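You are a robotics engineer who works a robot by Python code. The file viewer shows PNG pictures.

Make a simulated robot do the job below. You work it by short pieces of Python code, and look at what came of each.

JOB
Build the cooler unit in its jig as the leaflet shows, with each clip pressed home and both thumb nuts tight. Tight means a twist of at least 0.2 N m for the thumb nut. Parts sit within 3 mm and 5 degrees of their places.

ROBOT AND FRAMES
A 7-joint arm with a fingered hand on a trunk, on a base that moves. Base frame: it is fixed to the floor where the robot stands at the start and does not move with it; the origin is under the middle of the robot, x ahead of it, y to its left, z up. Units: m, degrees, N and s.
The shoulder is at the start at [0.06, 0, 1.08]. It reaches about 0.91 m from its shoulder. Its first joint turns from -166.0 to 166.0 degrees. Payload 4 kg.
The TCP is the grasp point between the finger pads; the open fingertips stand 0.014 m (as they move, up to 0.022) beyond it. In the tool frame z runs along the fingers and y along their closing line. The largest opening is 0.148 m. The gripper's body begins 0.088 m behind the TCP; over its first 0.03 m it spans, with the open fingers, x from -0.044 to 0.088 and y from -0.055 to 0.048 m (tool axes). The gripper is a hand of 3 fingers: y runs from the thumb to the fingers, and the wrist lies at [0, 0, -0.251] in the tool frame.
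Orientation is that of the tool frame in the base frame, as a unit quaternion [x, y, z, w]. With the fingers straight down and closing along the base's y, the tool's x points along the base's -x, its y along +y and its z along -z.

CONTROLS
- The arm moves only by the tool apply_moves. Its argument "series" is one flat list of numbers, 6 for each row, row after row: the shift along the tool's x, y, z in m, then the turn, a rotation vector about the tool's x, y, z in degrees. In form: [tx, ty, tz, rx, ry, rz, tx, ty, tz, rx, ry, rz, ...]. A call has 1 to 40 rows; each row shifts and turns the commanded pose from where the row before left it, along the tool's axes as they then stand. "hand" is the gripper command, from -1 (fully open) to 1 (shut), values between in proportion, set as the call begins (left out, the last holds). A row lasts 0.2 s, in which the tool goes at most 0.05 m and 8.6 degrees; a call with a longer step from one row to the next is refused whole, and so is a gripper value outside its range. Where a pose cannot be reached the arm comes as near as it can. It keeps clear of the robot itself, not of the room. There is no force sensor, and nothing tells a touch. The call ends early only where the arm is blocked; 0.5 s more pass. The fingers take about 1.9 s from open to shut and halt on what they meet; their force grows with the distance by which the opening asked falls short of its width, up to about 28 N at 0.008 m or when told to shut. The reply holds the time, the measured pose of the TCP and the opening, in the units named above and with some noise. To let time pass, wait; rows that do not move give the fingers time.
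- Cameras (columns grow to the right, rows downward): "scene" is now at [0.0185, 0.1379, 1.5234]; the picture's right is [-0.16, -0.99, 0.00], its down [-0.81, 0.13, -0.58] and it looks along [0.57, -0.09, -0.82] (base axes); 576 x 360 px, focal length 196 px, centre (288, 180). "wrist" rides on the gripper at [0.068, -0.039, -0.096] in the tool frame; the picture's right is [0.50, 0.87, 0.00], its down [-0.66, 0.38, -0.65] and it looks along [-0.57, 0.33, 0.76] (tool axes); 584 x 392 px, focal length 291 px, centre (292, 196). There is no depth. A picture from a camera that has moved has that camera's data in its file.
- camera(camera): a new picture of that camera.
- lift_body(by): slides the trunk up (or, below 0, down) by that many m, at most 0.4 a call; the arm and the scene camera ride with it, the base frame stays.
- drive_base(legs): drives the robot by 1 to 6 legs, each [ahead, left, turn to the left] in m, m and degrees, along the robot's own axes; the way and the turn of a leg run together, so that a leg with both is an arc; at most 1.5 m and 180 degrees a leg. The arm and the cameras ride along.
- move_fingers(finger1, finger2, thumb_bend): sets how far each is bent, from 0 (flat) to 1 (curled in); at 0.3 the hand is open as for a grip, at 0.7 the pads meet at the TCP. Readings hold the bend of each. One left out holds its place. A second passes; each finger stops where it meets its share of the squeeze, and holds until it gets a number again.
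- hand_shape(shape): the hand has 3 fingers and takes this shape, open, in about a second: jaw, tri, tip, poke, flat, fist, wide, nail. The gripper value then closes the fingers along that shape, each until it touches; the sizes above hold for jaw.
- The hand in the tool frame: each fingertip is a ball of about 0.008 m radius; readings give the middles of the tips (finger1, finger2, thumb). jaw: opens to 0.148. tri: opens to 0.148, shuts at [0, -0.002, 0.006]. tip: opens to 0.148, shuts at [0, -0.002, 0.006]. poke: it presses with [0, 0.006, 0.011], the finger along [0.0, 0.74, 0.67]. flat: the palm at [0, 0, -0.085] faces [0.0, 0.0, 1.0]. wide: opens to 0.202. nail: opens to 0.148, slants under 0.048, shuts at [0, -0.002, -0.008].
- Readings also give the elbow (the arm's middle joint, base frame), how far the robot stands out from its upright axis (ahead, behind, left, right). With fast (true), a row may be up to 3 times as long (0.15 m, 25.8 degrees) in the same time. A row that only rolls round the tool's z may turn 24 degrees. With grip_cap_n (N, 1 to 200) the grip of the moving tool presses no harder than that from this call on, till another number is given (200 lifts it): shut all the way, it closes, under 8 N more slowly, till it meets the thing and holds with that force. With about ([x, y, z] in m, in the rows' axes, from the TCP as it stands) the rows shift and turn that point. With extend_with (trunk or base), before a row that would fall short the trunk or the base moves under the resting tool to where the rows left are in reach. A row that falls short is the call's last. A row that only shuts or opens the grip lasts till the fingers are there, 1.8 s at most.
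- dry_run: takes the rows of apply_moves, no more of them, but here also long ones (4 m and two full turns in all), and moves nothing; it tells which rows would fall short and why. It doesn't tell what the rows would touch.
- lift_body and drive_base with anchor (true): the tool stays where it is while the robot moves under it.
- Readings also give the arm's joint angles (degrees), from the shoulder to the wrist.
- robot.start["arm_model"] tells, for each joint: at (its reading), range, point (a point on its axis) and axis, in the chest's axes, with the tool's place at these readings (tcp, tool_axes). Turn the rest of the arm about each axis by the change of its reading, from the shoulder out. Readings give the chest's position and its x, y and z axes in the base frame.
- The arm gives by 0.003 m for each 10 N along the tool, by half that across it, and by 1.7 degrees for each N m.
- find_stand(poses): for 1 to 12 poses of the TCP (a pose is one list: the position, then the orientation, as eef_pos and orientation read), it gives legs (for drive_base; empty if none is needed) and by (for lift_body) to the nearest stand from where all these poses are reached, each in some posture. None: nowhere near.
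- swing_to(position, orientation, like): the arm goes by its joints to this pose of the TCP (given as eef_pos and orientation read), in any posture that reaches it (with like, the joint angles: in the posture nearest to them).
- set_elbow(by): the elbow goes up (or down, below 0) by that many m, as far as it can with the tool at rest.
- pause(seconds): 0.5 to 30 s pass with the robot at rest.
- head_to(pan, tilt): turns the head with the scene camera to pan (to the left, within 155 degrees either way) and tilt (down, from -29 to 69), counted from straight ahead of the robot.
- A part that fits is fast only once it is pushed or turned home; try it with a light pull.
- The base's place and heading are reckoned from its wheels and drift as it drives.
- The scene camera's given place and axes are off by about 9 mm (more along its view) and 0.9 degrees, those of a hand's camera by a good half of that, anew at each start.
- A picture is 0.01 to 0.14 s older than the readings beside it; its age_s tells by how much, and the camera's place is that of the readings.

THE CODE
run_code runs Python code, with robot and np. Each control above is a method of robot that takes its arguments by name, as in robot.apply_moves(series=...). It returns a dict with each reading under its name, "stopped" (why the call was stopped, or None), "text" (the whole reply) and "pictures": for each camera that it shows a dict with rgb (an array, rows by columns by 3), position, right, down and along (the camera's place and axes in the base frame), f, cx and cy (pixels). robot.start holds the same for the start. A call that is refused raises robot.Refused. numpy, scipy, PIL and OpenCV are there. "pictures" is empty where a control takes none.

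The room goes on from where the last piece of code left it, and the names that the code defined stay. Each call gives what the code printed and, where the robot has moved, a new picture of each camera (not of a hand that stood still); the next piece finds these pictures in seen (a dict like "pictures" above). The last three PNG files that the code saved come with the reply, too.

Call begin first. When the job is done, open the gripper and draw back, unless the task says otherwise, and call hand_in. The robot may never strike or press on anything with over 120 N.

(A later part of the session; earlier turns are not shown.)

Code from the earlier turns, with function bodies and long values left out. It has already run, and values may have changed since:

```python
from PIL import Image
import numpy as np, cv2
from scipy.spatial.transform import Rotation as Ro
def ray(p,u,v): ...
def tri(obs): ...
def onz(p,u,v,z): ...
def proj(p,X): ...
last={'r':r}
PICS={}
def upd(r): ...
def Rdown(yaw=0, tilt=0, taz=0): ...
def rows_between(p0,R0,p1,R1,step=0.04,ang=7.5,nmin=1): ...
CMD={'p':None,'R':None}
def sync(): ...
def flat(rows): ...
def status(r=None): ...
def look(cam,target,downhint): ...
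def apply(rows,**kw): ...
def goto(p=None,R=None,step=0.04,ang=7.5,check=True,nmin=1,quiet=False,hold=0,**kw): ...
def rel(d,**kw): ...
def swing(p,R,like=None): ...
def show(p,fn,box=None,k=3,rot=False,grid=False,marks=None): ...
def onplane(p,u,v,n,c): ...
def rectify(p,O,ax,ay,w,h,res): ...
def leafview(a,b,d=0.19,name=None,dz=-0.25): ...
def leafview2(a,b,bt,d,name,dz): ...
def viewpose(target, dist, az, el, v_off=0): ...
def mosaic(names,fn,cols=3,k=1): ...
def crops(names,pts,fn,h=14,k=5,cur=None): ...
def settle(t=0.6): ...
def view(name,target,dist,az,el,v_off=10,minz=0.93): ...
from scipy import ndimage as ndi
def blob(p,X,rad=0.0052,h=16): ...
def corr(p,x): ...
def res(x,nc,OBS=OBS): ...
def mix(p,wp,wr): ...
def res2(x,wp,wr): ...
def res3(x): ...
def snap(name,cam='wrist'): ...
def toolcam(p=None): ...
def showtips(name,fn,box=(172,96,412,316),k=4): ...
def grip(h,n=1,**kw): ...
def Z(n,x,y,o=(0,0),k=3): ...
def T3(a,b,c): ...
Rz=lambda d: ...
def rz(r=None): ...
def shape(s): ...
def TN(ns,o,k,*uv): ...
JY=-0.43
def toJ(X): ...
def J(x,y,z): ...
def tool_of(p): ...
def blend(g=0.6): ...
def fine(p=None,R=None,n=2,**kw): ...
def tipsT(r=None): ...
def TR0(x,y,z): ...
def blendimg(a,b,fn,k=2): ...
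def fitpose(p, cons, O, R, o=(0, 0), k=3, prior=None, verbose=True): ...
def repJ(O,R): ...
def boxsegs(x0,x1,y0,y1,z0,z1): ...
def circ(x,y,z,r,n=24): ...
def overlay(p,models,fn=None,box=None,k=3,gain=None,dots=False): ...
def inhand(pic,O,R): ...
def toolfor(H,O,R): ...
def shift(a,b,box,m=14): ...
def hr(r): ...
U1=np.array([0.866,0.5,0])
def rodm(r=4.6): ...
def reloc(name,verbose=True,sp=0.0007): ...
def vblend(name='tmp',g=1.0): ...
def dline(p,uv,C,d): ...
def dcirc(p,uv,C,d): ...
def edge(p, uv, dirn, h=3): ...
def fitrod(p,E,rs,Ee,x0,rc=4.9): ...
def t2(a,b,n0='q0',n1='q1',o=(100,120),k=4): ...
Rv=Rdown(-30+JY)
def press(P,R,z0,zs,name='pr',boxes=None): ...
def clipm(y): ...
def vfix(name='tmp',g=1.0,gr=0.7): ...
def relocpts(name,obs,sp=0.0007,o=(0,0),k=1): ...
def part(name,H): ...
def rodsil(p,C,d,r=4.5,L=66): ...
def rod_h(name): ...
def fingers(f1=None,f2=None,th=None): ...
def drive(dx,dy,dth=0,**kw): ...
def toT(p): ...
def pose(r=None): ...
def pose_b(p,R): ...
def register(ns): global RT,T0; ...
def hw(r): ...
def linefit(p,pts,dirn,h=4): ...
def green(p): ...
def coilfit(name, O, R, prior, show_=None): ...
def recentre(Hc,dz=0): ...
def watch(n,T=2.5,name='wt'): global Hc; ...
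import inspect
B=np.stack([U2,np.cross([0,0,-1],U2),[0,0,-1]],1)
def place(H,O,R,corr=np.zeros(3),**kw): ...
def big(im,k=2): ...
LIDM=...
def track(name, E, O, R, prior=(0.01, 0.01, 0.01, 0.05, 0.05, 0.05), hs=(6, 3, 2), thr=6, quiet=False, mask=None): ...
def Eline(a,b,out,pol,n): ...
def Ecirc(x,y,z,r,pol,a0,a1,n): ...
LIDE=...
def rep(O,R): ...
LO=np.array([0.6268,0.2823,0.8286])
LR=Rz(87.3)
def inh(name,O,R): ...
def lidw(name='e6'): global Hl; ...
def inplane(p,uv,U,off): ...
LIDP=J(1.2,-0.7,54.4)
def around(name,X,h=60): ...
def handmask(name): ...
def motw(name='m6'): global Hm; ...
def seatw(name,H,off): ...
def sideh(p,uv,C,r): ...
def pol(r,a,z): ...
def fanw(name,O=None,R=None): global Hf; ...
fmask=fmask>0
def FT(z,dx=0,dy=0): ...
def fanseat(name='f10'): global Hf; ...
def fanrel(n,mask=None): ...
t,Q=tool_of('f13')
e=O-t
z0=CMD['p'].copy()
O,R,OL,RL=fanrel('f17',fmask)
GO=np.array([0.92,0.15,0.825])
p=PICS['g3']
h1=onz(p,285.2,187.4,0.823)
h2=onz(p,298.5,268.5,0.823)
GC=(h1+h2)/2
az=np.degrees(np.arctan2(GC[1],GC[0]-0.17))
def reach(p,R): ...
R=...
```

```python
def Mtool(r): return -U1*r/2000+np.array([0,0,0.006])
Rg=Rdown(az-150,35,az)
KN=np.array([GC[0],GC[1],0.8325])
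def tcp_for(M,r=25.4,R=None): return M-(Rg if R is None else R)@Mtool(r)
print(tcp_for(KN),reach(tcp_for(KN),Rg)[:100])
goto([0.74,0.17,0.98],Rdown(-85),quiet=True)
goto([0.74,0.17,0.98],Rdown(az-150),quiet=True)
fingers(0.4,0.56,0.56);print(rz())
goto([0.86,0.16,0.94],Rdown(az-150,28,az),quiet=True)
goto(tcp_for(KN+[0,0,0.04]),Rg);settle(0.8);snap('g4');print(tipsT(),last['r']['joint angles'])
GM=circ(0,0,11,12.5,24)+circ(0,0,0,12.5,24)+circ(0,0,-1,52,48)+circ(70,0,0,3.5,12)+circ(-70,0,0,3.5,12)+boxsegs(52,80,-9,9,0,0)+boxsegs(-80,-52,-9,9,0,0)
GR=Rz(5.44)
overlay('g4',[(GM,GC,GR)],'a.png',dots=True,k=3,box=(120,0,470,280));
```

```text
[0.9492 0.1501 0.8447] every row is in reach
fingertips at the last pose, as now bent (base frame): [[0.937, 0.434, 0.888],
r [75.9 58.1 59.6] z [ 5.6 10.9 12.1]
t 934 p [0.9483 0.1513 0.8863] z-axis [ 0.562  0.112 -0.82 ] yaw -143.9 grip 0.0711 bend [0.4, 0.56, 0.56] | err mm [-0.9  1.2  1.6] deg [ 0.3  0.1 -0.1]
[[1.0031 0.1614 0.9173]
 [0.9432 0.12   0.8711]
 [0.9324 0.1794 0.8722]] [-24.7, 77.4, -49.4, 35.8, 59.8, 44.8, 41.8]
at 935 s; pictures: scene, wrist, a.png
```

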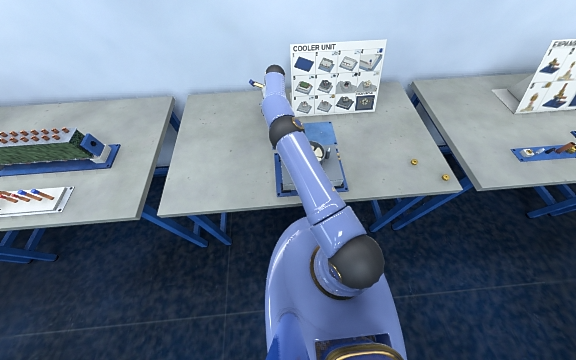

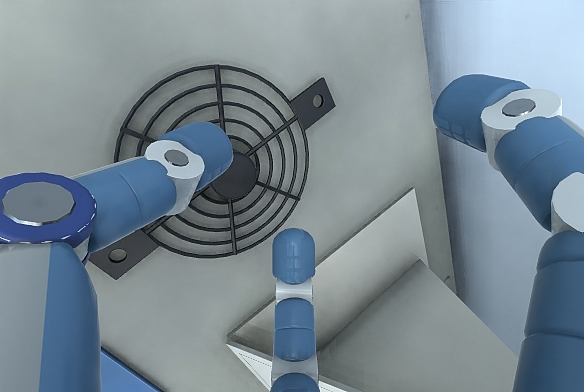

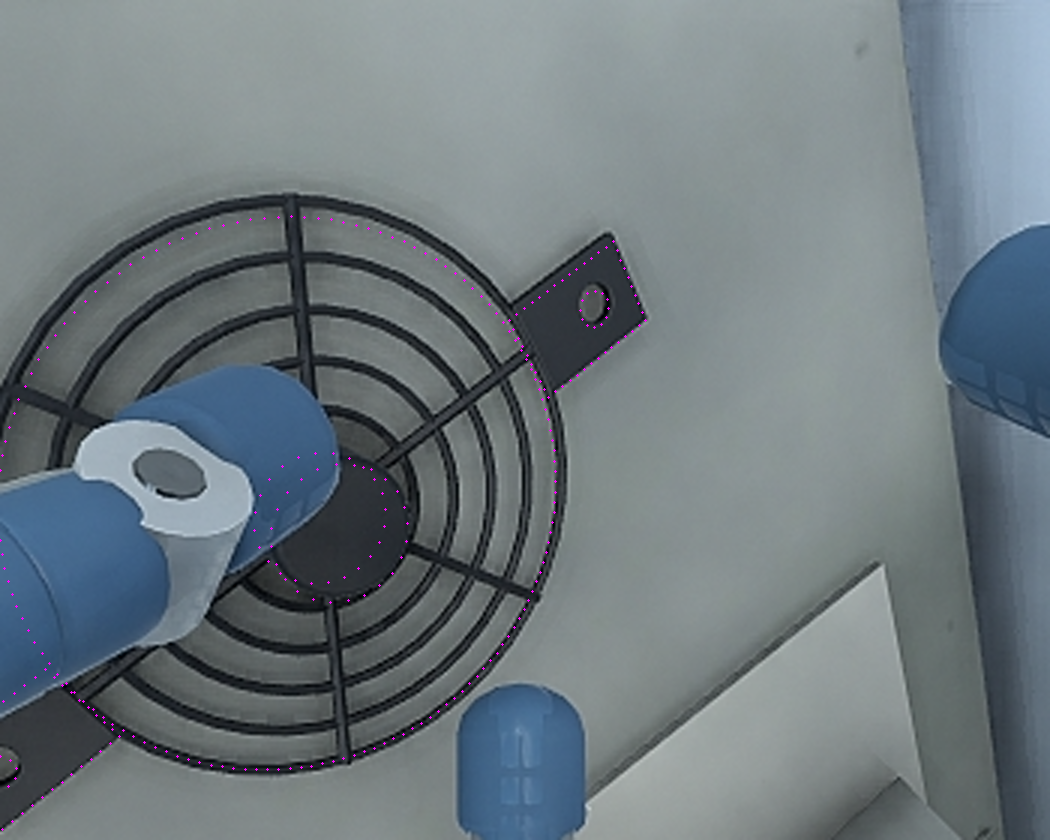

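```python
p=PICS['g4']
print(TN(['g3','g4'],(0,0),1,(285.2,187.4),(117.5,254.7)),TN(['g3','g4'],(0,0),1,(298.5,268.5),(318.5,101.2)))
h1=onz(p,117.5,254.7,0.8225);h2=onz(p,318.5,101.2,0.8225);print(h1,h2,np.linalg.norm(h1-h2),(h1+h2)/2)
GC=(h1+h2)/2;GC[2]=0.823
KN=np.array([GC[0],GC[1],0.8325])
fingers(None,0.585,0.585);print(rz(),np.array(last['r']['fingertips']))
goto(tcp_for(KN+[0,0,0.012]),Rg,step=0.008);settle(0.6);snap('g5');print(tipsT())
overlay('g5',[(GM,GC,GR)],'a.png',dots=True,k=3,box=(80,30,430,330));
```

```text
(array([0.8735, 0.1426, 0.8216]), [0.0005, 0.0005]) (array([1.0136, 0.1557, 0.8217]), [0.0003, 0.0003])
[0.8736 0.1435 0.8225] [1.0129 0.1562 0.8225] 0.13985674662355133 [0.9433 0.1499 0.8225]
r [63.2 29.9 30.1] z [6.5 5.4 5.8] [[ 0.0546  0.0318  0.0065]
 [-0.0259  0.015   0.0054]
 [ 0.     -0.0301  0.0058]]
t 937 p [0.95   0.1514 0.8577] z-axis [ 0.564  0.111 -0.819] yaw -143.9 grip 0.0676 bend [0.4, 0.58, 0.58] | err mm [-0.2  0.2  1. ] deg [ 0.2 -0.  -0.1]
[[1.0044 0.1614 0.8888]
 [0.9457 0.1243 0.8447]
 [0.9361 0.1754 0.8445]]
at 938 s; pictures: scene, wrist, a.png
```

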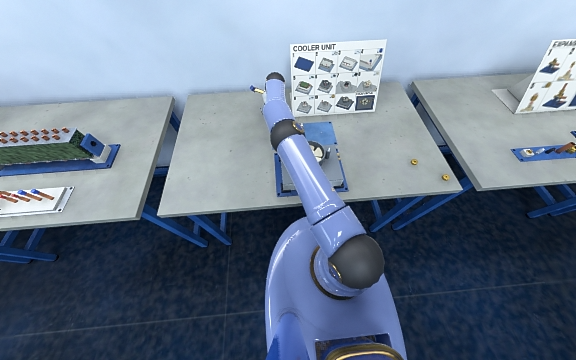

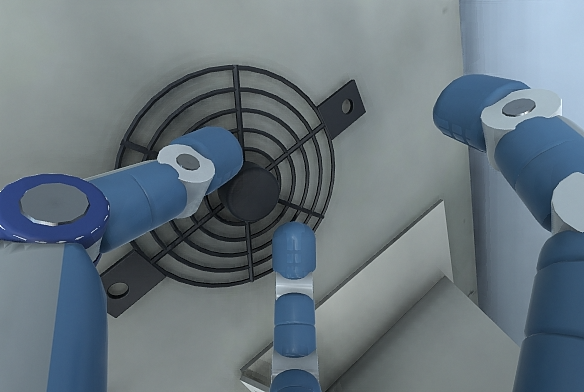

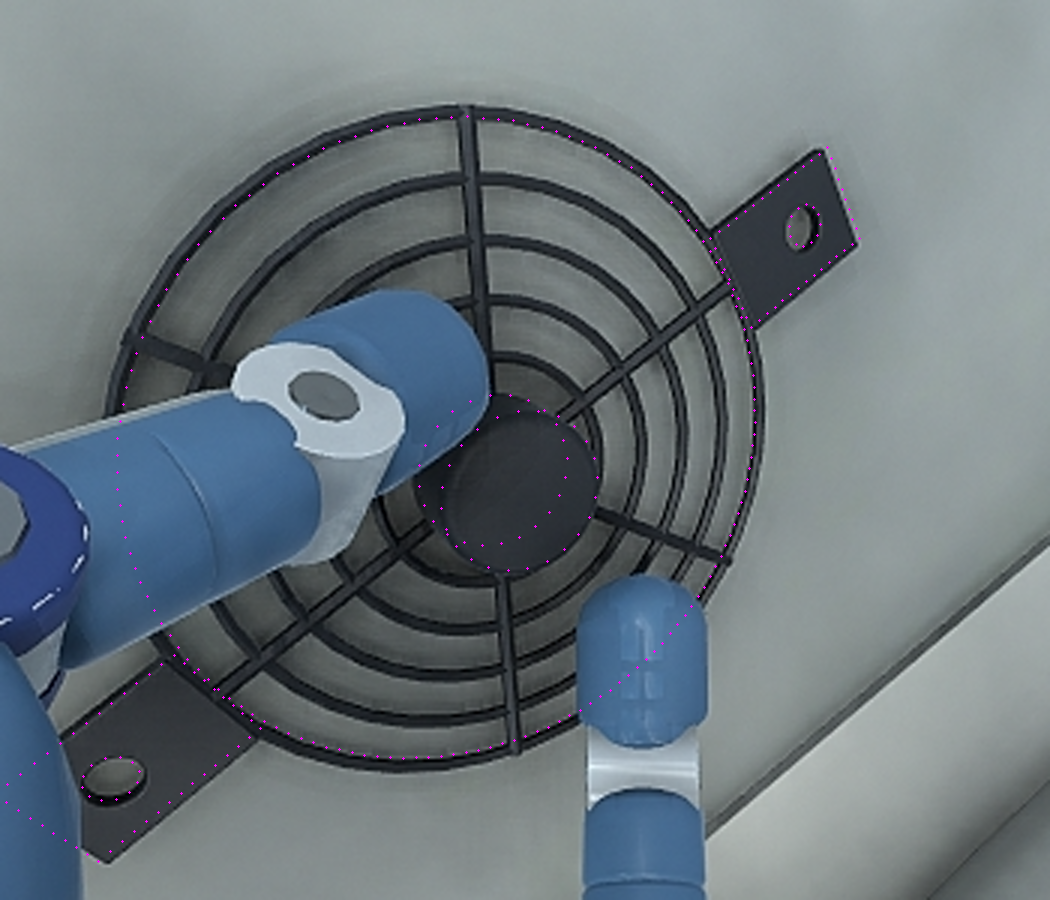

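```python
goto(tcp_for(KN+[0,0,-0.0008]),Rg,step=0.003,check=False);settle(0.5);print(tipsT())
fingers(None,0.605,0.605);print(rz())
rel([0,0,-0.001],check=False,quiet=True);settle(0.5);print(tipsT())
fingers(None,0.645,0.645);print(rz());settle(0.5);snap('g6');print(tipsT())
rel([0,0,0.012],step=0.002,check=False);settle(0.8);snap('g7');print(rz())
a=overlay('g6',[(GM,GC,GR)],None,dots=True,k=2,box=(80,30,430,330));b=overlay('g7',[(GM,GC,GR),(GM,GC+[0,0,0.01],GR)],None,dots=True,k=2,box=(80,30,430,330))
Image.fromarray(np.hstack([a,b])).save('a.png')
```

```text
t 939 p [0.9496 0.1518 0.8468] z-axis [ 0.563  0.113 -0.819] yaw -143.9 grip 0.0677 bend [0.4, 0.58, 0.58] | err mm [-0.5  0.6  2.9] deg [ 0.3  0.  -0.1]
[[1.0043 0.1614 0.8781]
 [0.945  0.1239 0.8334]
 [0.9361 0.1754 0.8337]]
r [63.2 27.1 26.7] z [6.5 6.6 4.9]
[[1.0043 0.162  0.877 ]
 [0.9473 0.1274 0.8328]
 [0.9367 0.174  0.8336]]
r [63.2 23.1 18.5] z [6.5 7.2 7.5]
[[1.0051 0.1624 0.8754]
 [0.9501 0.1313 0.8323]
 [0.9445 0.1675 0.8329]]
t 946 p [0.9495 0.1526 0.8567] z-axis [ 0.567  0.111 -0.816] yaw -144.0 grip 0.0602 bend [0.4, 0.62, 0.65] | err mm [-0.6  1.5  1.8] deg [ 0.3 -0.2 -0.1]
r [63.2 23.1 18.5] z [6.5 7.2 7.5]
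at 947 s; pictures: scene, wrist, a.png
```

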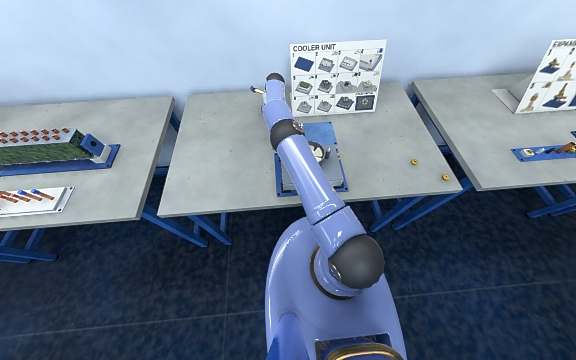

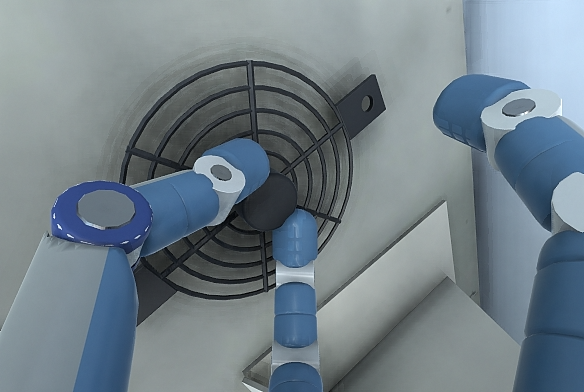

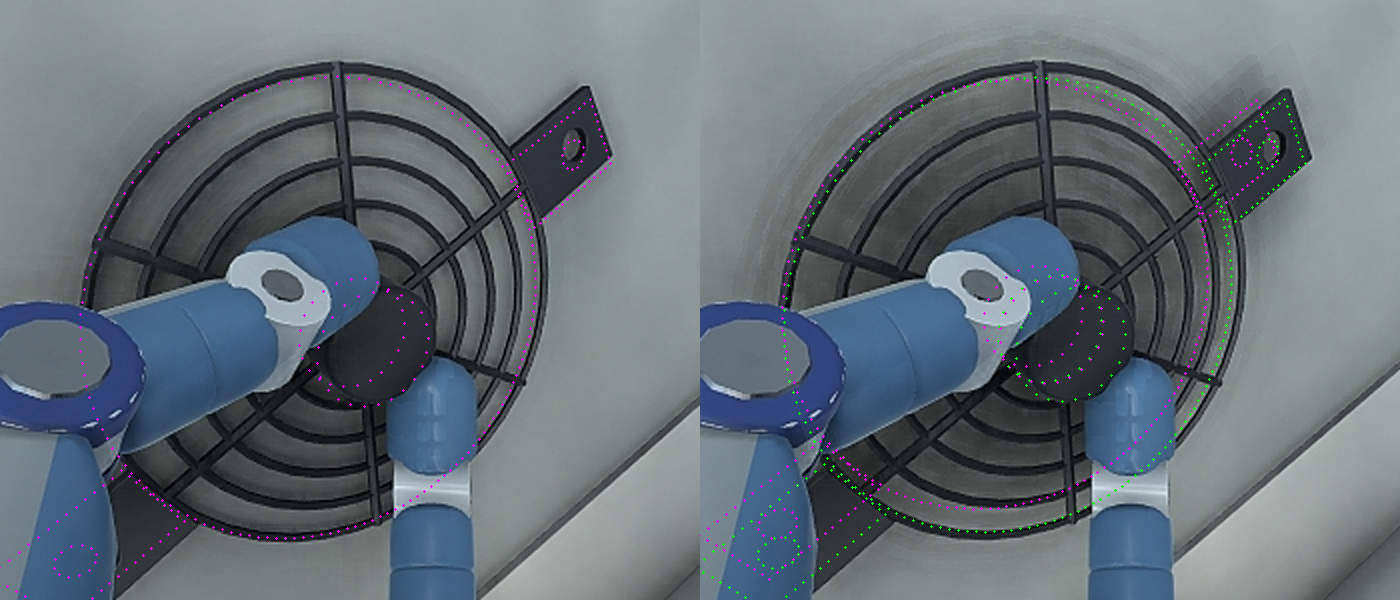

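```python
p0=CMD['p'].copy()
rel([-0.012,0.025,0.006],step=0.008,quiet=True)
rel([-0.03,0.065,0.0],step=0.012,quiet=True);settle(0.5);snap('g8');print(rz())
print(shift('g7','g8',(225,60,345,135)))
```

```text
r [63.2 23.1 18.5] z [6.5 7.2 7.5]
[0.2, -0.1, 0.96]
at 950 s; pictures: scene, wrist
```

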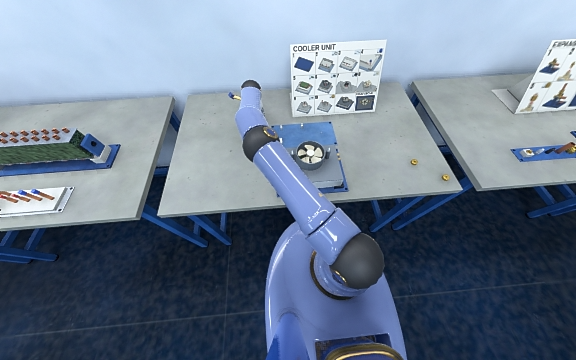

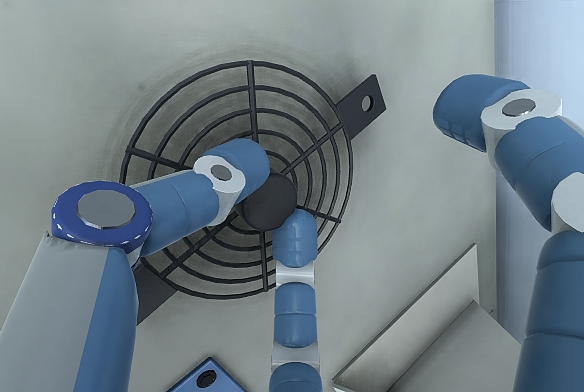

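```python
rel([-0.08,0.05,0.0],step=0.015,quiet=True)
rel([-0.13,0.01,0.0],step=0.015);settle(0.5);snap('g8');print(shift('g7','g8',(225,60,345,135)),tipsT())
rel([0,0,-0.012],step=0.004,quiet=True);settle(0.5);print(tipsT())
zt=tipsT()[1:,2].mean()
rel([0,0,0.8326-zt],step=0.002,quiet=True);settle(0.5);snap('g9');print(shift('g7','g9',(225,60,345,135)),tipsT())
fingers(None,0.59,0.59);print(rz())
rel([0,0,0.03],step=0.006,quiet=True)
GC2=GC+(CMD['p']-p0)*[1,1,0];print(GC2)
rel([0,0,0.04],quiet=True)
goto(GC2+[0,0,0.10],Rdown(-110),quiet=True);grip(hr(45))
goto(GC2+[0,0,0.07],Rdown(-59.6),quiet=True);settle(0.8);snap('g10')
overlay('g10',[(GM,GC2,GR)],'a.png',dots=True,k=3,box=(100,0,480,280));
```

```text
t 954 p [0.6975 0.302  0.8625] z-axis [ 0.565  0.111 -0.817] yaw -144.0 grip 0.0602 bend [0.4, 0.62, 0.65] | err mm [-0.6  0.9  1.6] deg [ 0.2 -0.1 -0.1]
[0.4, -0.2, 0.91] [[0.7521 0.3122 0.8934]
 [0.697  0.2811 0.8504]
 [0.6914 0.3172 0.8511]]
[[0.7551 0.313  0.8819]
 [0.7    0.2819 0.8389]
 [0.6943 0.3181 0.8396]]
[-0.4, 0.4, 0.83] [[0.7519 0.3128 0.8758]
 [0.6968 0.2818 0.8327]
 [0.6913 0.318  0.8334]]
r [63.2 25.3 28. ] z [6.5 7.8 6.4]
[0.6913 0.2999 0.823 ]
at 967 s; pictures: scene, wrist, a.png
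```

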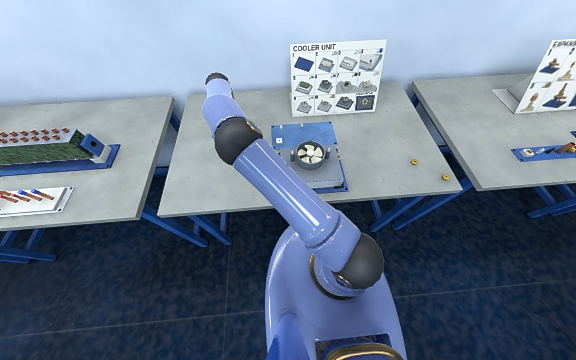

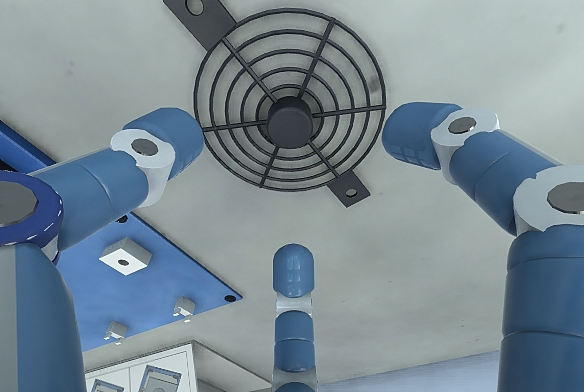

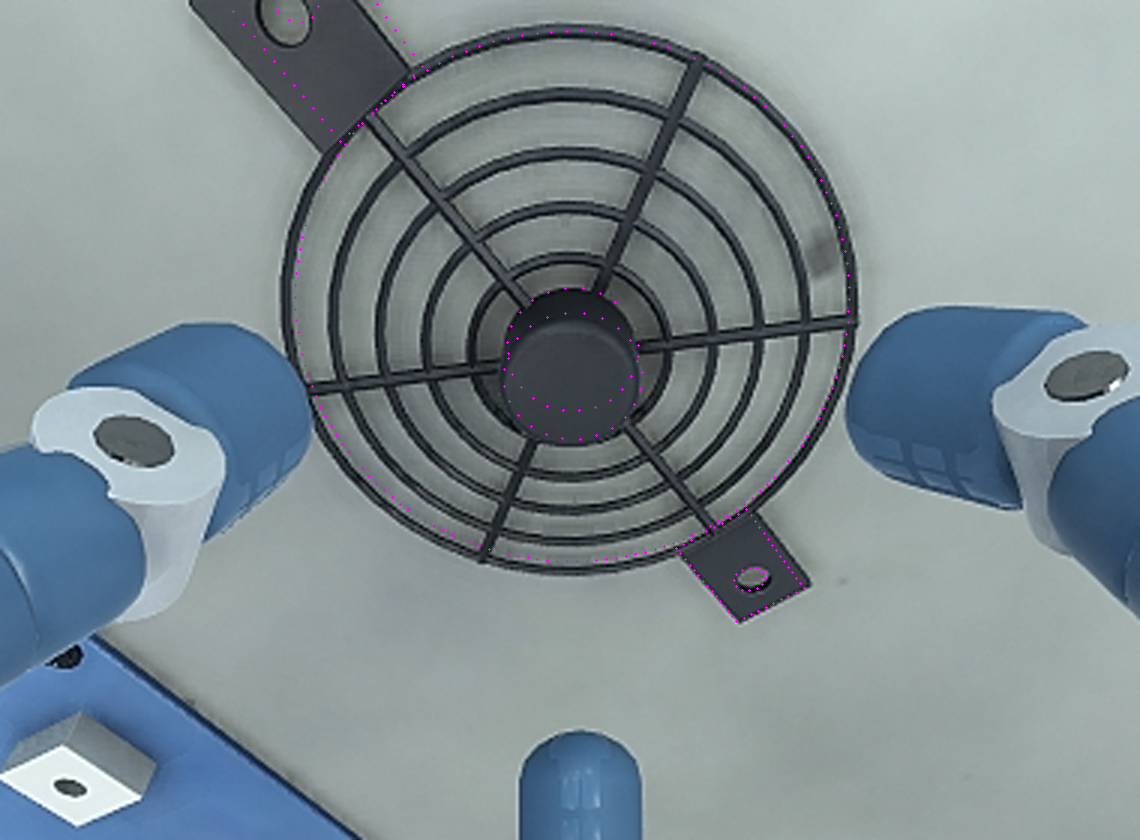

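```python
def guardE(rings,w=1.0,lw=9.5,ll=80,hr_=3.5):
    E=[]
    for r in rings:
        for a0 in range(0,360,60):
            if r>50 and a0 in (0,180): s=(a0+16,a0+52)
            elif r>50 and a0 in (120,300): s=(a0+8,a0+44)
            else: s=(a0+10,a0+50)
            E+=Ecirc(0,0,-1,r+w,1,s[0],s[1],3)+Ecirc(0,0,-1,r-w,-1,s[0],s[1],3)
    for s in (1,-1):
        E+=Eline((s*58,lw,-1),(s*77,lw,-1),(0,1,0),1,5)+Eline((s*58,-lw,-1),(s*77,-lw,-1),(0,-1,0),1,5)+Eline((s*ll,-7,-1),(s*ll,7,-1),(s,0,0),1,4)
    return E
p=PICS['g10'];g=p['rgb'].astype(float).mean(2)
O,R=track('g10',guardE([53]),GC2,Rz(7.3),prior=(0.003,0.003,0.0005,0.002,0.002,0.05),hs=(3,2));rep(O,R)
rr=np.arange(14,60,0.1)
for a in (30,90,150,210,270,330):
    uv=proj(p,O+np.array([pol(r,a,-1) for r in rr])@R.T/1000)-0.5
    v=ndi.map_coordinates(g,[uv[:,1],uv[:,0]],order=1);m=v<(v.min()+np.median(v))/2;lab,n=ndi.label(m)
    print(a,[(round(rr[lab==i].mean(),1),round((lab==i).sum()*0.1,1)) for i in range(1,n+1)])
for s in (1,-1):
  for nm,P in (('w',[(s*61,y,-1) for y in np.arange(-15,15,0.1)]),('h',[(s*70,y,-1) for y in np.arange(-15,15,0.1)]),('l',[(s*x,6,-1) for x in np.arange(60,90,0.1)])):
    uv=proj(p,O+np.array(P)@R.T/1000)-0.5;v=ndi.map_coordinates(g,[uv[:,1],uv[:,0]],order=1,mode='nearest');m=v<(v.min()+v.max())/2
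    i=np.nonzero(np.diff(m.astype(int)))[0];print(s,nm,[tuple(np.round(P[j][:2],1)) for j in i])
```

```text
g10 39 of 64 med res 0.14 | [0.6917 0.2989 0.824 ] [-0.06 -0.11  7.  ]
30 [(np.float64(14.6), np.float64(1.3)), (np.float64(16.3), np.float64(1.5)), (np.float64(18.6), np.float64(2.2)), (np.float64(27.3), np.float64(2.0)), (np.float64(35.7), np.float64(2.1)), (np.float64(44.4), np.float64(2.3)), (np.float64(52.9), np.float64(2.3))]
90 [(np.float64(18.2), np.float64(1.4)), (np.float64(27.3), np.float64(1.7)), (np.float64(35.8), np.float64(1.5)), (np.float64(44.4), np.float64(1.5)), (np.float64(53.0), np.float64(1.5))]
150 [(np.float64(18.1), np.float64(0.8)), (np.float64(19.5), np.float64(0.6)), (np.float64(26.7), np.float64(1.0)), (np.float64(27.9), np.float64(0.3)), (np.float64(35.3), np.float64(0.7)), (np.float64(36.4), np.float64(0.2)), (np.float64(44.3), np.float64(1.8)), (np.float64(52.4), np.float64(0.8)), (np.float64(58.6), np.float64(2.7))]
210 [(np.float64(18.7), np.float64(2.0)), (np.float64(27.4), np.float64(1.5)), (np.float64(36.0), np.float64(1.7)), (np.float64(44.4), np.float64(1.8)), (np.float64(53.0), np.float64(1.9))]
270 [(np.float64(16.8), np.float64(5.8)), (np.float64(26.7), np.float64(1.0)), (np.float64(27.9), np.float64(1.0)), (np.float64(35.9), np.float64(2.2)), (np.float64(44.4), np.float64(2.2)), (np.float64(52.3), np.float64(0.9)), (np.float64(53.5), np.float64(0.6))]
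330 [(np.float64(16.9), np.float64(6.0)), (np.float64(26.5), np.float64(1.0)), (np.float64(27.7), np.float64(0.8)), (np.float64(35.7), np.float64(2.3)), (np.float64(43.9), np.float64(1.6)), (np.float64(52.0), np.float64(1.1)), (np.float64(53.3), np.float64(0.7))]
1 w [(np.float64(61.0), np.float64(-10.1)), (np.float64(61.0), np.float64(10.3))]
1 h [(np.float64(70.0), np.float64(-9.9)), (np.float64(70.0), np.float64(-2.6)), (np.float64(70.0), np.float64(3.5)), (np.float64(70.0), np.float64(10.3))]
1 l [(np.float64(80.2), np.float64(6.0))]
-1 w [(np.float64(-61.0), np.float64(-10.6)), (np.float64(-61.0), np.float64(9.8))]
-1 h [(np.float64(-70.0), np.float64(-10.5)), (np.float64(-70.0), np.float64(-2.9)), (np.float64(-70.0), np.float64(3.9))]
-1 l [(np.float64(-70.8), np.float64(6.0)), (np.float64(-71.5), np.float64(6.0)), (np.float64(-79.0), np.float64(6.0)), (np.float64(-80.2), np.float64(6.0))]
at 967 s; pictures: none, as the robot has not moved
```

```python
GE=guardE([53,44.4,35.8],lw=10)
GM=circ(0,0,12,12.5,24)+circ(0,0,-1,53,48)+circ(70,0,0,3.4,12)+circ(-70,0,0,3.4,12)+boxsegs(52,80,-10,10,0,0)+boxsegs(-80,-52,-10,10,0,0)
PG=(0.003,0.003,0.003,0.03,0.03,0.05)
O,R=track('g10',GE,O,R,prior=PG,hs=(2.5,2));rep(O,R)
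GO=O.copy();GO[2]=0.822
Rgp=Rdown(7.0-65)
def blue(name):
    im=PICS[name]['rgb'].astype(float);return ndi.binary_dilation(fmask,iterations=3)
grip(hr(27))
goto(GO+[-0.0007,-0.0005,0.026],Rgp,step=0.01,quiet=True);settle(0.6);snap('g11')
O,R=track('g11',GE,GO,Rz(7),prior=PG,hs=(3,2),mask=blue('g11'));rep(O,R);Hg=inh('g11',O,R)
t,Q=tool_of('g11');e=O-t
rel([e[0],e[1],e[2]+0.0152],step=0.003,check=False);settle(0.5);snap('g12')
O,R=track('g12',GE,O,R,prior=PG,hs=(3,2),mask=blue('g11'));rep(O,R);Hg=inh('g12',O,R)
grip(hr(10),grip_cap_n=12);settle(0.5);snap('g13');print(rz())
O,R=track('g13',GE,O,R,prior=PG,hs=(3,2),mask=blue('g11'));rep(O,R);Hg=inh('g13',O,R)
rel([0,0,0.015],step=0.003,quiet=True);settle(0.6);snap('g14');print(rz())
O,R=track('g14',GE,*part('g14',Hg),prior=PG,hs=(3,2),mask=blue('g11'));rep(O,R);Hg=inh('g14',O,R)
overlay('g14',[(GM,O,R)],'a.png',dots=True,k=3,box=(100,0,480,300));
```

```text
g10 127 of 136 med res 0.22 | [0.6917 0.2989 0.8242] [ 0.   -0.15  7.3 ]
g11 68 of 136 med res 0.22 | [0.6925 0.2995 0.8232] [-0.23 -0.15  7.46]
in hand mm [  0.6   0.9 -25.4] deg [-0.09 -0.47 35.7 ]
t 971 p [0.6907 0.3002 0.8382] z-axis [-0.004 -0.002 -1.   ] yaw -58.3 grip 0.0391 bend [0.6, 0.6, 0.59] | err mm [-1.1  1.4  0.4] deg [-0.1  0.2 -0.3]
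g12 67 of 136 med res 0.25 | [0.6926 0.2996 0.8237] [-0.13 -0.34  7.56]
in hand mm [  0.6   0.3 -15.3] deg [ 0.15 -0.55 35.83]
r [17.7 19.4 16. ] z [4.7 4.8 4.1]
g13 62 of 136 med res 0.27 | [0.6928 0.2998 0.8243] [ 0.1 -0.1  7.6]
in hand mm [  0.6   0.5 -14.5] deg [ 0.29 -0.25 35.88]
r [17.7 19.4 16. ] z [4.7 4.8 4.1]
g14 63 of 136 med res 0.26 | [0.6936 0.2998 0.8392] [-0.22 -0.01  7.57]
in hand mm [  0.6   0.5 -14.5] deg [-0.06 -0.29 35.87]
at 976 s; pictures: scene, wrist, a.png
```

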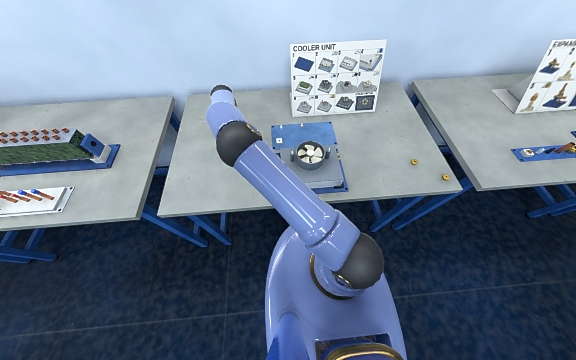

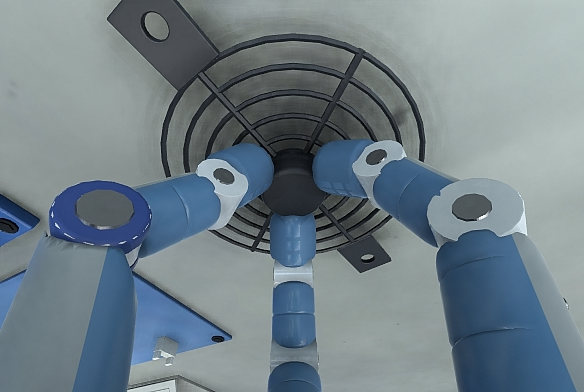

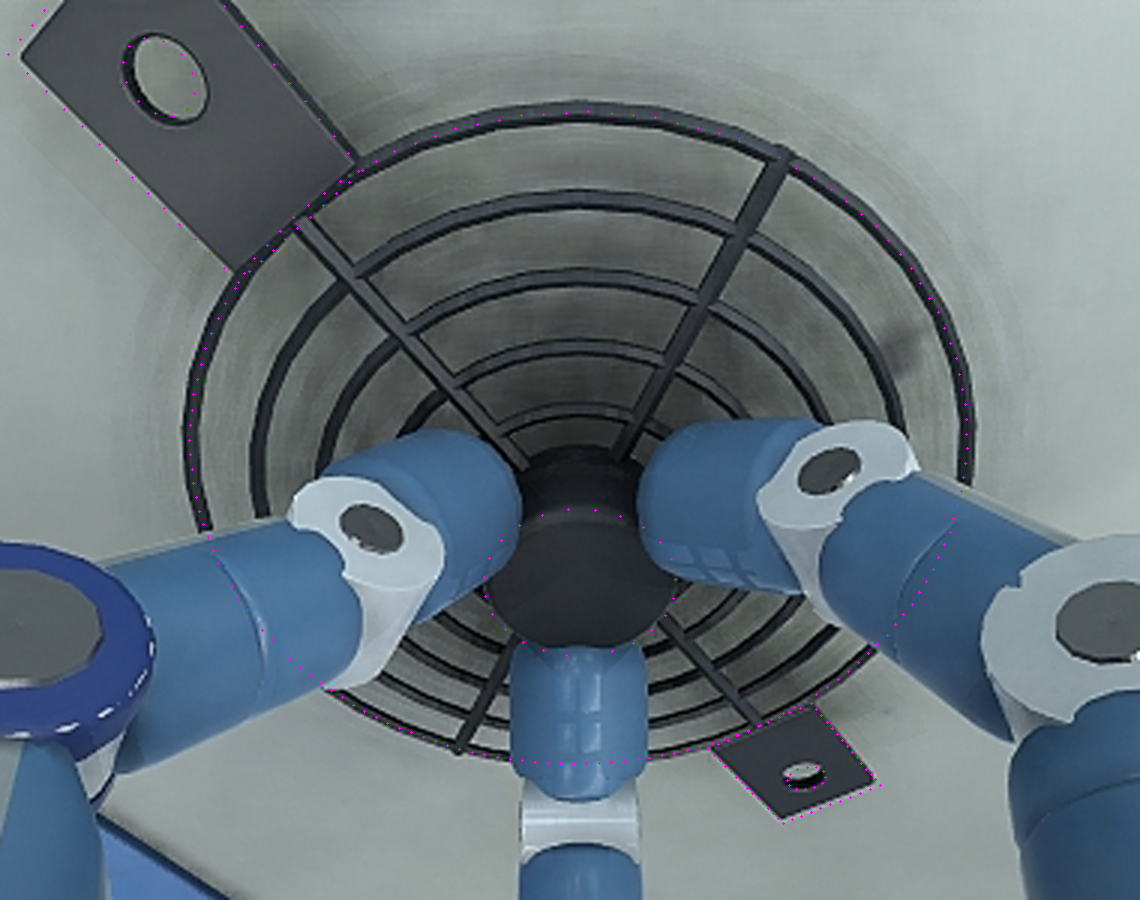

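```python
rel([0,0,0.145],step=0.02,quiet=True)
def GT(z,dx=0,dy=0): return LIDP+Rz(JY)@np.array([20+dx,dy,z])/1000
Hg0=(Hg[0],Hg[1])
place(Hg0,GT(100),Rz(JY+90),step=0.02,ang=6,quiet=True)
place(Hg0,GT(76),Rz(JY+90),step=0.008);settle(0.6);snap('g15')
LIDE2=LIDE+Ecirc(20,70,46.5,8.3,0,0,330,12)+Ecirc(20,-70,46.5,8.3,0,0,330,12)
O,R=part('g15',Hg)
overlay('g15',[(GM,O,R),(LIDM,LIDP,Rz(JY))],'a.png',dots=True,k=3,box=(100,0,480,300));
```

```text
t 983 p [0.5749 0.0098 0.9744] z-axis [-0.003 -0.008 -1.   ] yaw 23.7 grip 0.0227 bend [0.65, 0.65, 0.64] | err mm [-1.  -0.2  1.5] deg [-0.2  0.  -0. ]
at 983 s; pictures: scene, wrist, a.png
```

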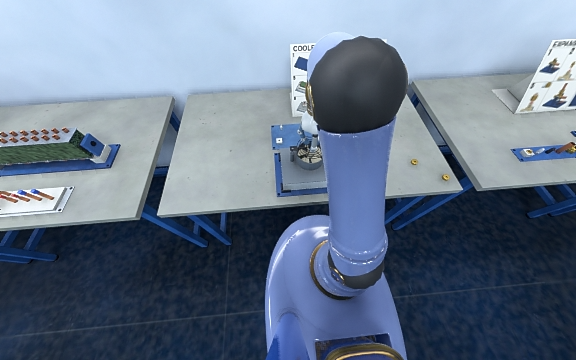

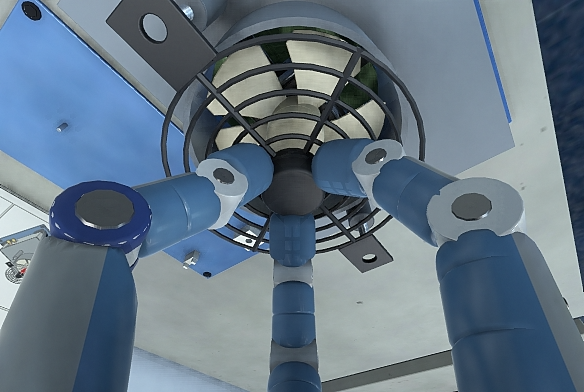

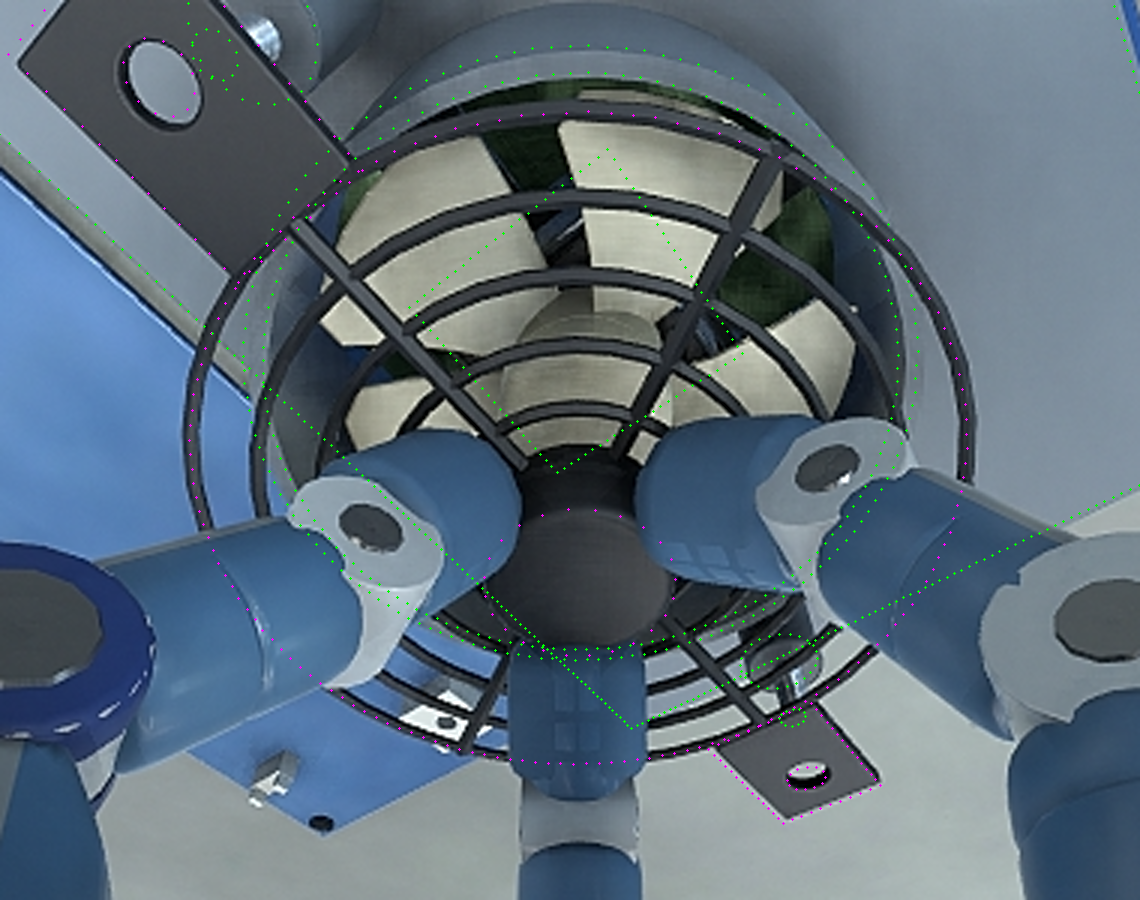

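```python
gm=blue('g11')
lm=gm.copy()
tmp=np.zeros((392,584),np.uint8)
cv2.ellipse(tmp,(293,145),(136,114),0,0,360,1,-1);cv2.fillPoly(tmp,[np.array([(100,22),(125,-5),(180,-5),(222,55),(178,96)]),np.array([(333,248),(373,230),(397,261),(361,278)])],1)
lm|=tmp>0
LIDE3=Eline((-80,115,0),(80,115,0),(0,1,0),0,30)+Eline((85,-110,0),(85,110,0),(1,0,0),0,40)+Eline((-85,-110,0),(-85,110,0),(-1,0,0),0,40)+Ecirc(20,0,47,52,1,0,355,72)+Ecirc(20,0,47,55,-1,150,320,30)+Ecirc(20,0,0,55,0,150,320,30)
GE2=guardE([53,44.4],lw=10)
for s in (1,-1):
    GE2+=Ecirc(s*70,0,-1,3.4,-1,0,330,12)
def guardw(name='g16',new=True):
    global Hg
    if new: settle(0.6);snap(name)
    O,R=track(name,GE2,*part(name,Hg),prior=(0.001,0.001,0.001,0.01,0.01,0.03),hs=(3,2),mask=gm)
    t,Q=tool_of(name);Hg=(Q.T@(O-t),Q.T@R)
    OL,RL=track(name,LIDE3,LIDP,Rz(JY),mask=lm,prior=(0.003,0.003,0.001,0.002,0.002,0.005),hs=(4,3,2),thr=4)
    d=RL.T@(O-OL)*1000-[20,0,0];e=np.degrees(Ro.from_matrix(RL.T@R@Rz(-90)).as_rotvec())
    print('rel',d.round(1),'rot',e.round(2),'in hand',(B.T@Hg[0]*1000).round(1),np.degrees(Ro.from_matrix(B.T@Hg[1]).as_rotvec()).round(1),'lid',toJ(OL))
    return O,R,OL,RL,d,e
O,R,OL,RL,d,e=guardw('g15',False)
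def corr_move(d,e,z):
    # shift the commanded pose so that the guard's error is taken out, and go to height z
    t=CMD['p']+Rz(JY)@np.array([-d[0],-d[1],z-d[2]])/1000
    goto(t,Rz(-e[2])@CMD['R'],step=0.003,ang=1,quiet=True,check=False)
corr_move(d,e,69.5)
O,R,OL,RL,d,e=guardw('g16')
overlay('g16',[(GM,O,R),(LIDM,OL,RL)],'a.png',dots=True,k=3,box=(100,0,480,300));
```

```text
g15 75 of 124 med res 0.68 | g15 58 of 242 med res 0.10 | rel [ 0.6 -1.4 75.9] rot [ 0.01 -0.03  0.52] in hand [  0.8   0.4 -15.2] [ 0.1 -0.6 36.6] lid [ 0.6  0.2 55.2]
g16 77 of 124 med res 0.70 | g16 51 of 242 med res 0.15 | rel [ 0.7  0.7 66.6] rot [-0.72 -0.87  0.11] in hand [  0.9   0.5 -15.2] [-0.  -0.6 36.6] lid [ 1.2  1.5 56.9]
at 985 s; pictures: scene, wrist, a.png
```

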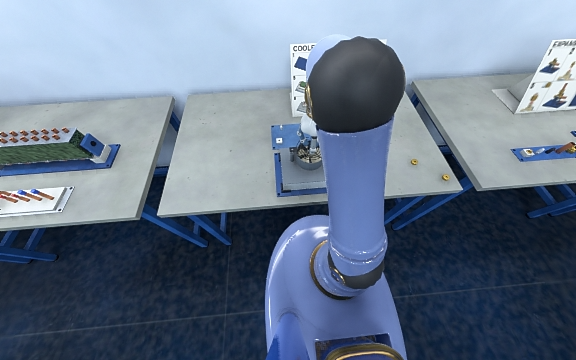

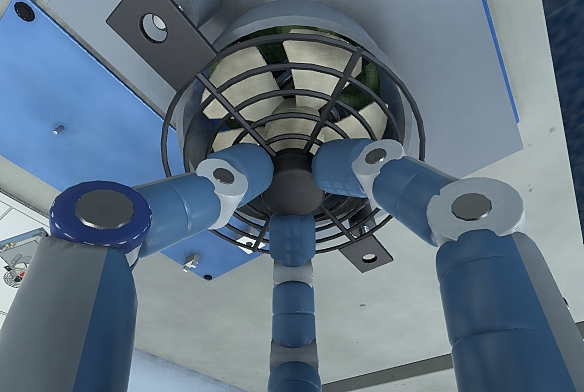

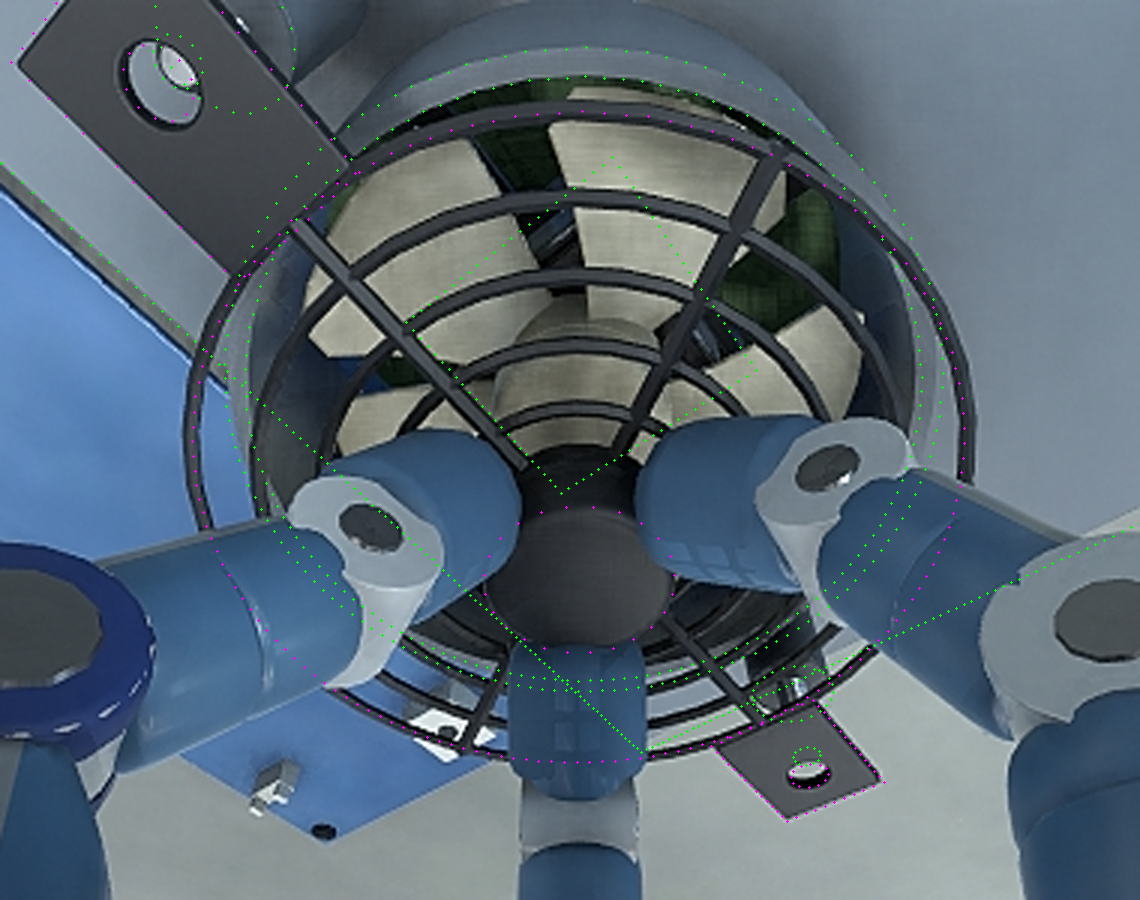

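```python
def online(name,uv,OL,RL,xy):
    o,dv=ray(PICS[name],*uv);o=RL.T@(o-OL)*1000;dv=RL.T@dv
    s=((np.array(xy)-o[:2])@dv[:2])/(dv[:2]@dv[:2]);return (o+s*dv).round(1)
for n,uv,xy,O0,R0 in [('e2',(61,281),(20,-70),LO,LR),('e1',(80+254/3,628/3),(20,-70),LO,LR),('e8',(345/2,359/2),(20,-70),LIDP,Rz(JY)),('e8',(823/2,353/2),(20,70),LIDP,Rz(JY)),('pl60',(57/2,651/2),(20,-70),LIDP,Rz(JY)),('pl60',(1135/2,639/2),(20,70),LIDP,Rz(JY))]:
    OL,RL=track(n,LIDE,O0,R0,quiet=True);print(n,online(n,uv,OL,RL,xy))
OL,RL=track('g16',[e for e in LIDE3[30:]],LIDP,Rz(JY),mask=lm,prior=(0.003,0.003,0.001,0.0005,0.0005,0.002),hs=(4,3,2),thr=4);repJ(OL,RL)
print(toJ(O),toJ(tool_of('g16')[0]),toJ(CMD['p']))
show('g16','a.png',box=(120,0,200,60),k=12,grid=5);show('g16','b.png',box=(335,205,405,280),k=12,grid=5)
```

```text
e2 [ 20.1 -69.9  62.4]
e1 [ 19.8 -70.3  63.1]
e8 [ 19.4 -70.8  61.8]
e8 [19.9 70.1 62.1]
pl60 [ 20.3 -69.7  62.7]
pl60 [19.7 70.3 62.5]
g16 58 of 212 med res 0.13 | in jig frame [ 1.7  1.1 54.8] rot [ 0.1   0.15 -0.06]
[ 22.4   1.4 123.4] [ 22.2   0.5 138.6] [ 20.6  -0.  138.4]
at 985 s; pictures: a.png, b.png
```

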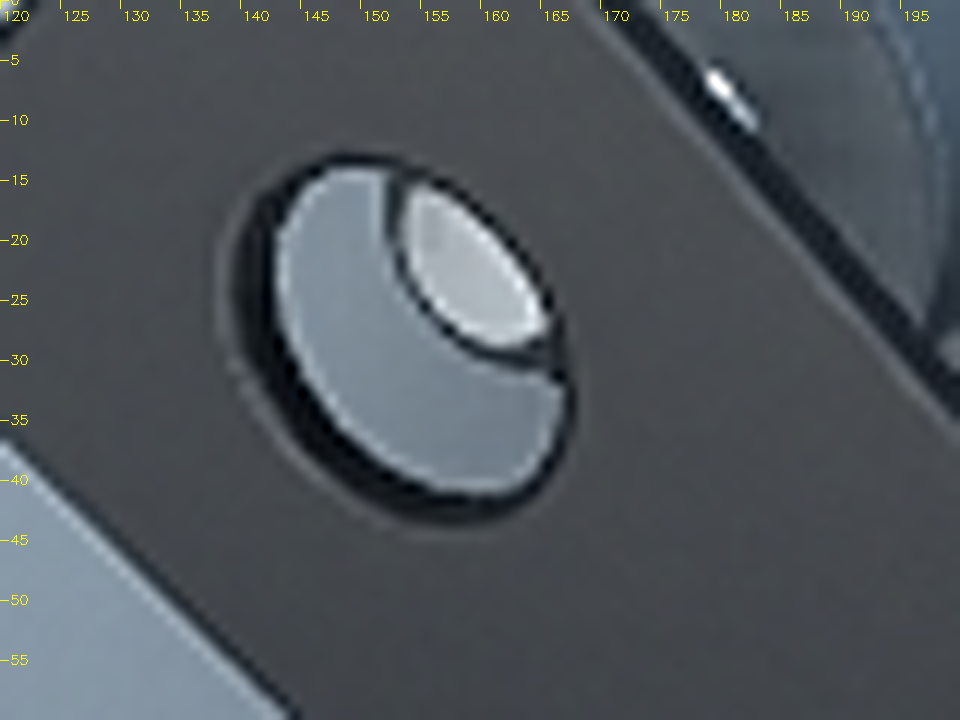

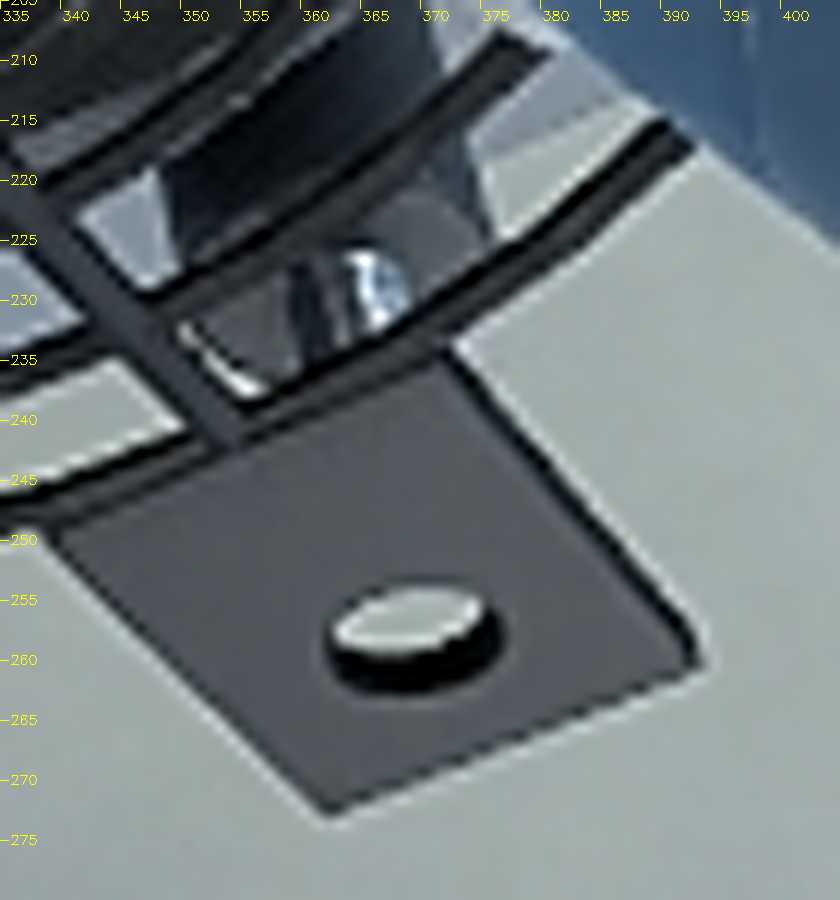

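```python
def inlid(name,uv,z,OL,RL):
    o,dv=ray(PICS[name],*uv);o=RL.T@(o-OL)*1000;dv=RL.T@dv;return (o+dv*(z-o[2])/dv[2])
for z in (67,67.5,68,68.5,69):
    a=inlid('g16',(153.2,28.3),z,OL,RL);b=inlid('g16',(369.6,258.4),z,OL,RL);print(z,a.round(1),b.round(1),np.linalg.norm(a-b).round(1))
print('stud',inlid('g16',(161,20.8),62.5,OL,RL).round(1),'post',inlid('g16',(363.3,229.8),46.8,OL,RL).round(1))
print('tilt',np.degrees(RL.T@R[:,2]).round(2))
```

```text
67 [ 21.4 -69.7  67. ] [21.1 72.1 67. ] 141.7
67.5 [ 21.2 -69.6  67.5] [20.8 71.4 67.5] 141.0
68 [ 21.  -69.6  68. ] [20.6 70.8 68. ] 140.3
68.5 [ 20.7 -69.5  68.5] [20.4 70.1 68.5] 139.6
69 [ 20.5 -69.5  69. ] [20.2 69.5 69. ] 138.9
stud [ 19.7 -70.   62.5] post [20.2 70.8 46.8]
tilt [-0.6   0.1  57.29]
at 985 s; pictures: none, as the robot has not moved
```

```python
def ginh(name='g17'):
    global Hg
    settle(0.5);snap(name)
    O,R=track(name,GE2,*part(name,Hg),prior=(0.002,0.002,0.002,0.05,0.05,0.03),hs=(4,3,2),mask=gm,quiet=True)
    t,Q=tool_of(name);Hg=(Q.T@(O-t),Q.T@R);e=np.degrees(Ro.from_matrix(B.T@Hg[1]@Rz(-36.6)).as_rotvec())
    print('in hand',(B.T@Hg[0]*1000).round(1),e.round(1),'guard',toJ(O),'tool err',((t-CMD['p'])*1000).round(1));return e,t
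goto(CMD['p']+[-0.0007,-0.0003,-0.002],Rz(-0.25)@CMD['R'],step=0.002,ang=1,quiet=True,check=False)
e0,t=ginh()
ims=[]
def crops(n):
    im=PICS[n]['rgb'];return np.vstack([cv2.resize(np.ascontiguousarray(im[0:60,125:195]),None,fx=5,fy=5,interpolation=cv2.INTER_CUBIC),cv2.resize(np.ascontiguousarray(im[220:280,335:405]),None,fx=5,fy=5,interpolation=cv2.INTER_CUBIC)])
ims.append(crops('g17'))
for dz in (2,2,2):
    rel([0,0,-dz/1000],step=0.002,quiet=True,check=False);e,t=ginh();ims.append(crops('g17'))
    if np.abs(e-e0)[:2].max()>1.0: print('tilts');break
Image.fromarray(np.hstack(ims)).save('a.png')
```

```text
in hand [  0.8   0.4 -15.1] [ 0.3 -0.5  0. ] guard [ 20.2   1.1 122.4] tool err [0.1 0.7 1.1]
in hand [  0.9   0.4 -15.2] [ 0.1 -0.6 -0.6] guard [ 21.2   0.8 120.1] tool err [1.  0.3 0.8]
in hand [  0.9   0.4 -15.1] [ 0.3 -0.7 -0.5] guard [ 20.4   0.  118.5] tool err [ 0.2 -0.4  1.2]
in hand [  0.5   0.6 -14.5] [ 1.4 -1.4  0.4] guard [ 19.8   0.2 116.7] tool err [ 0.  -0.2  0.8]
tilts
at 990 s; pictures: scene, wrist, a.png
```

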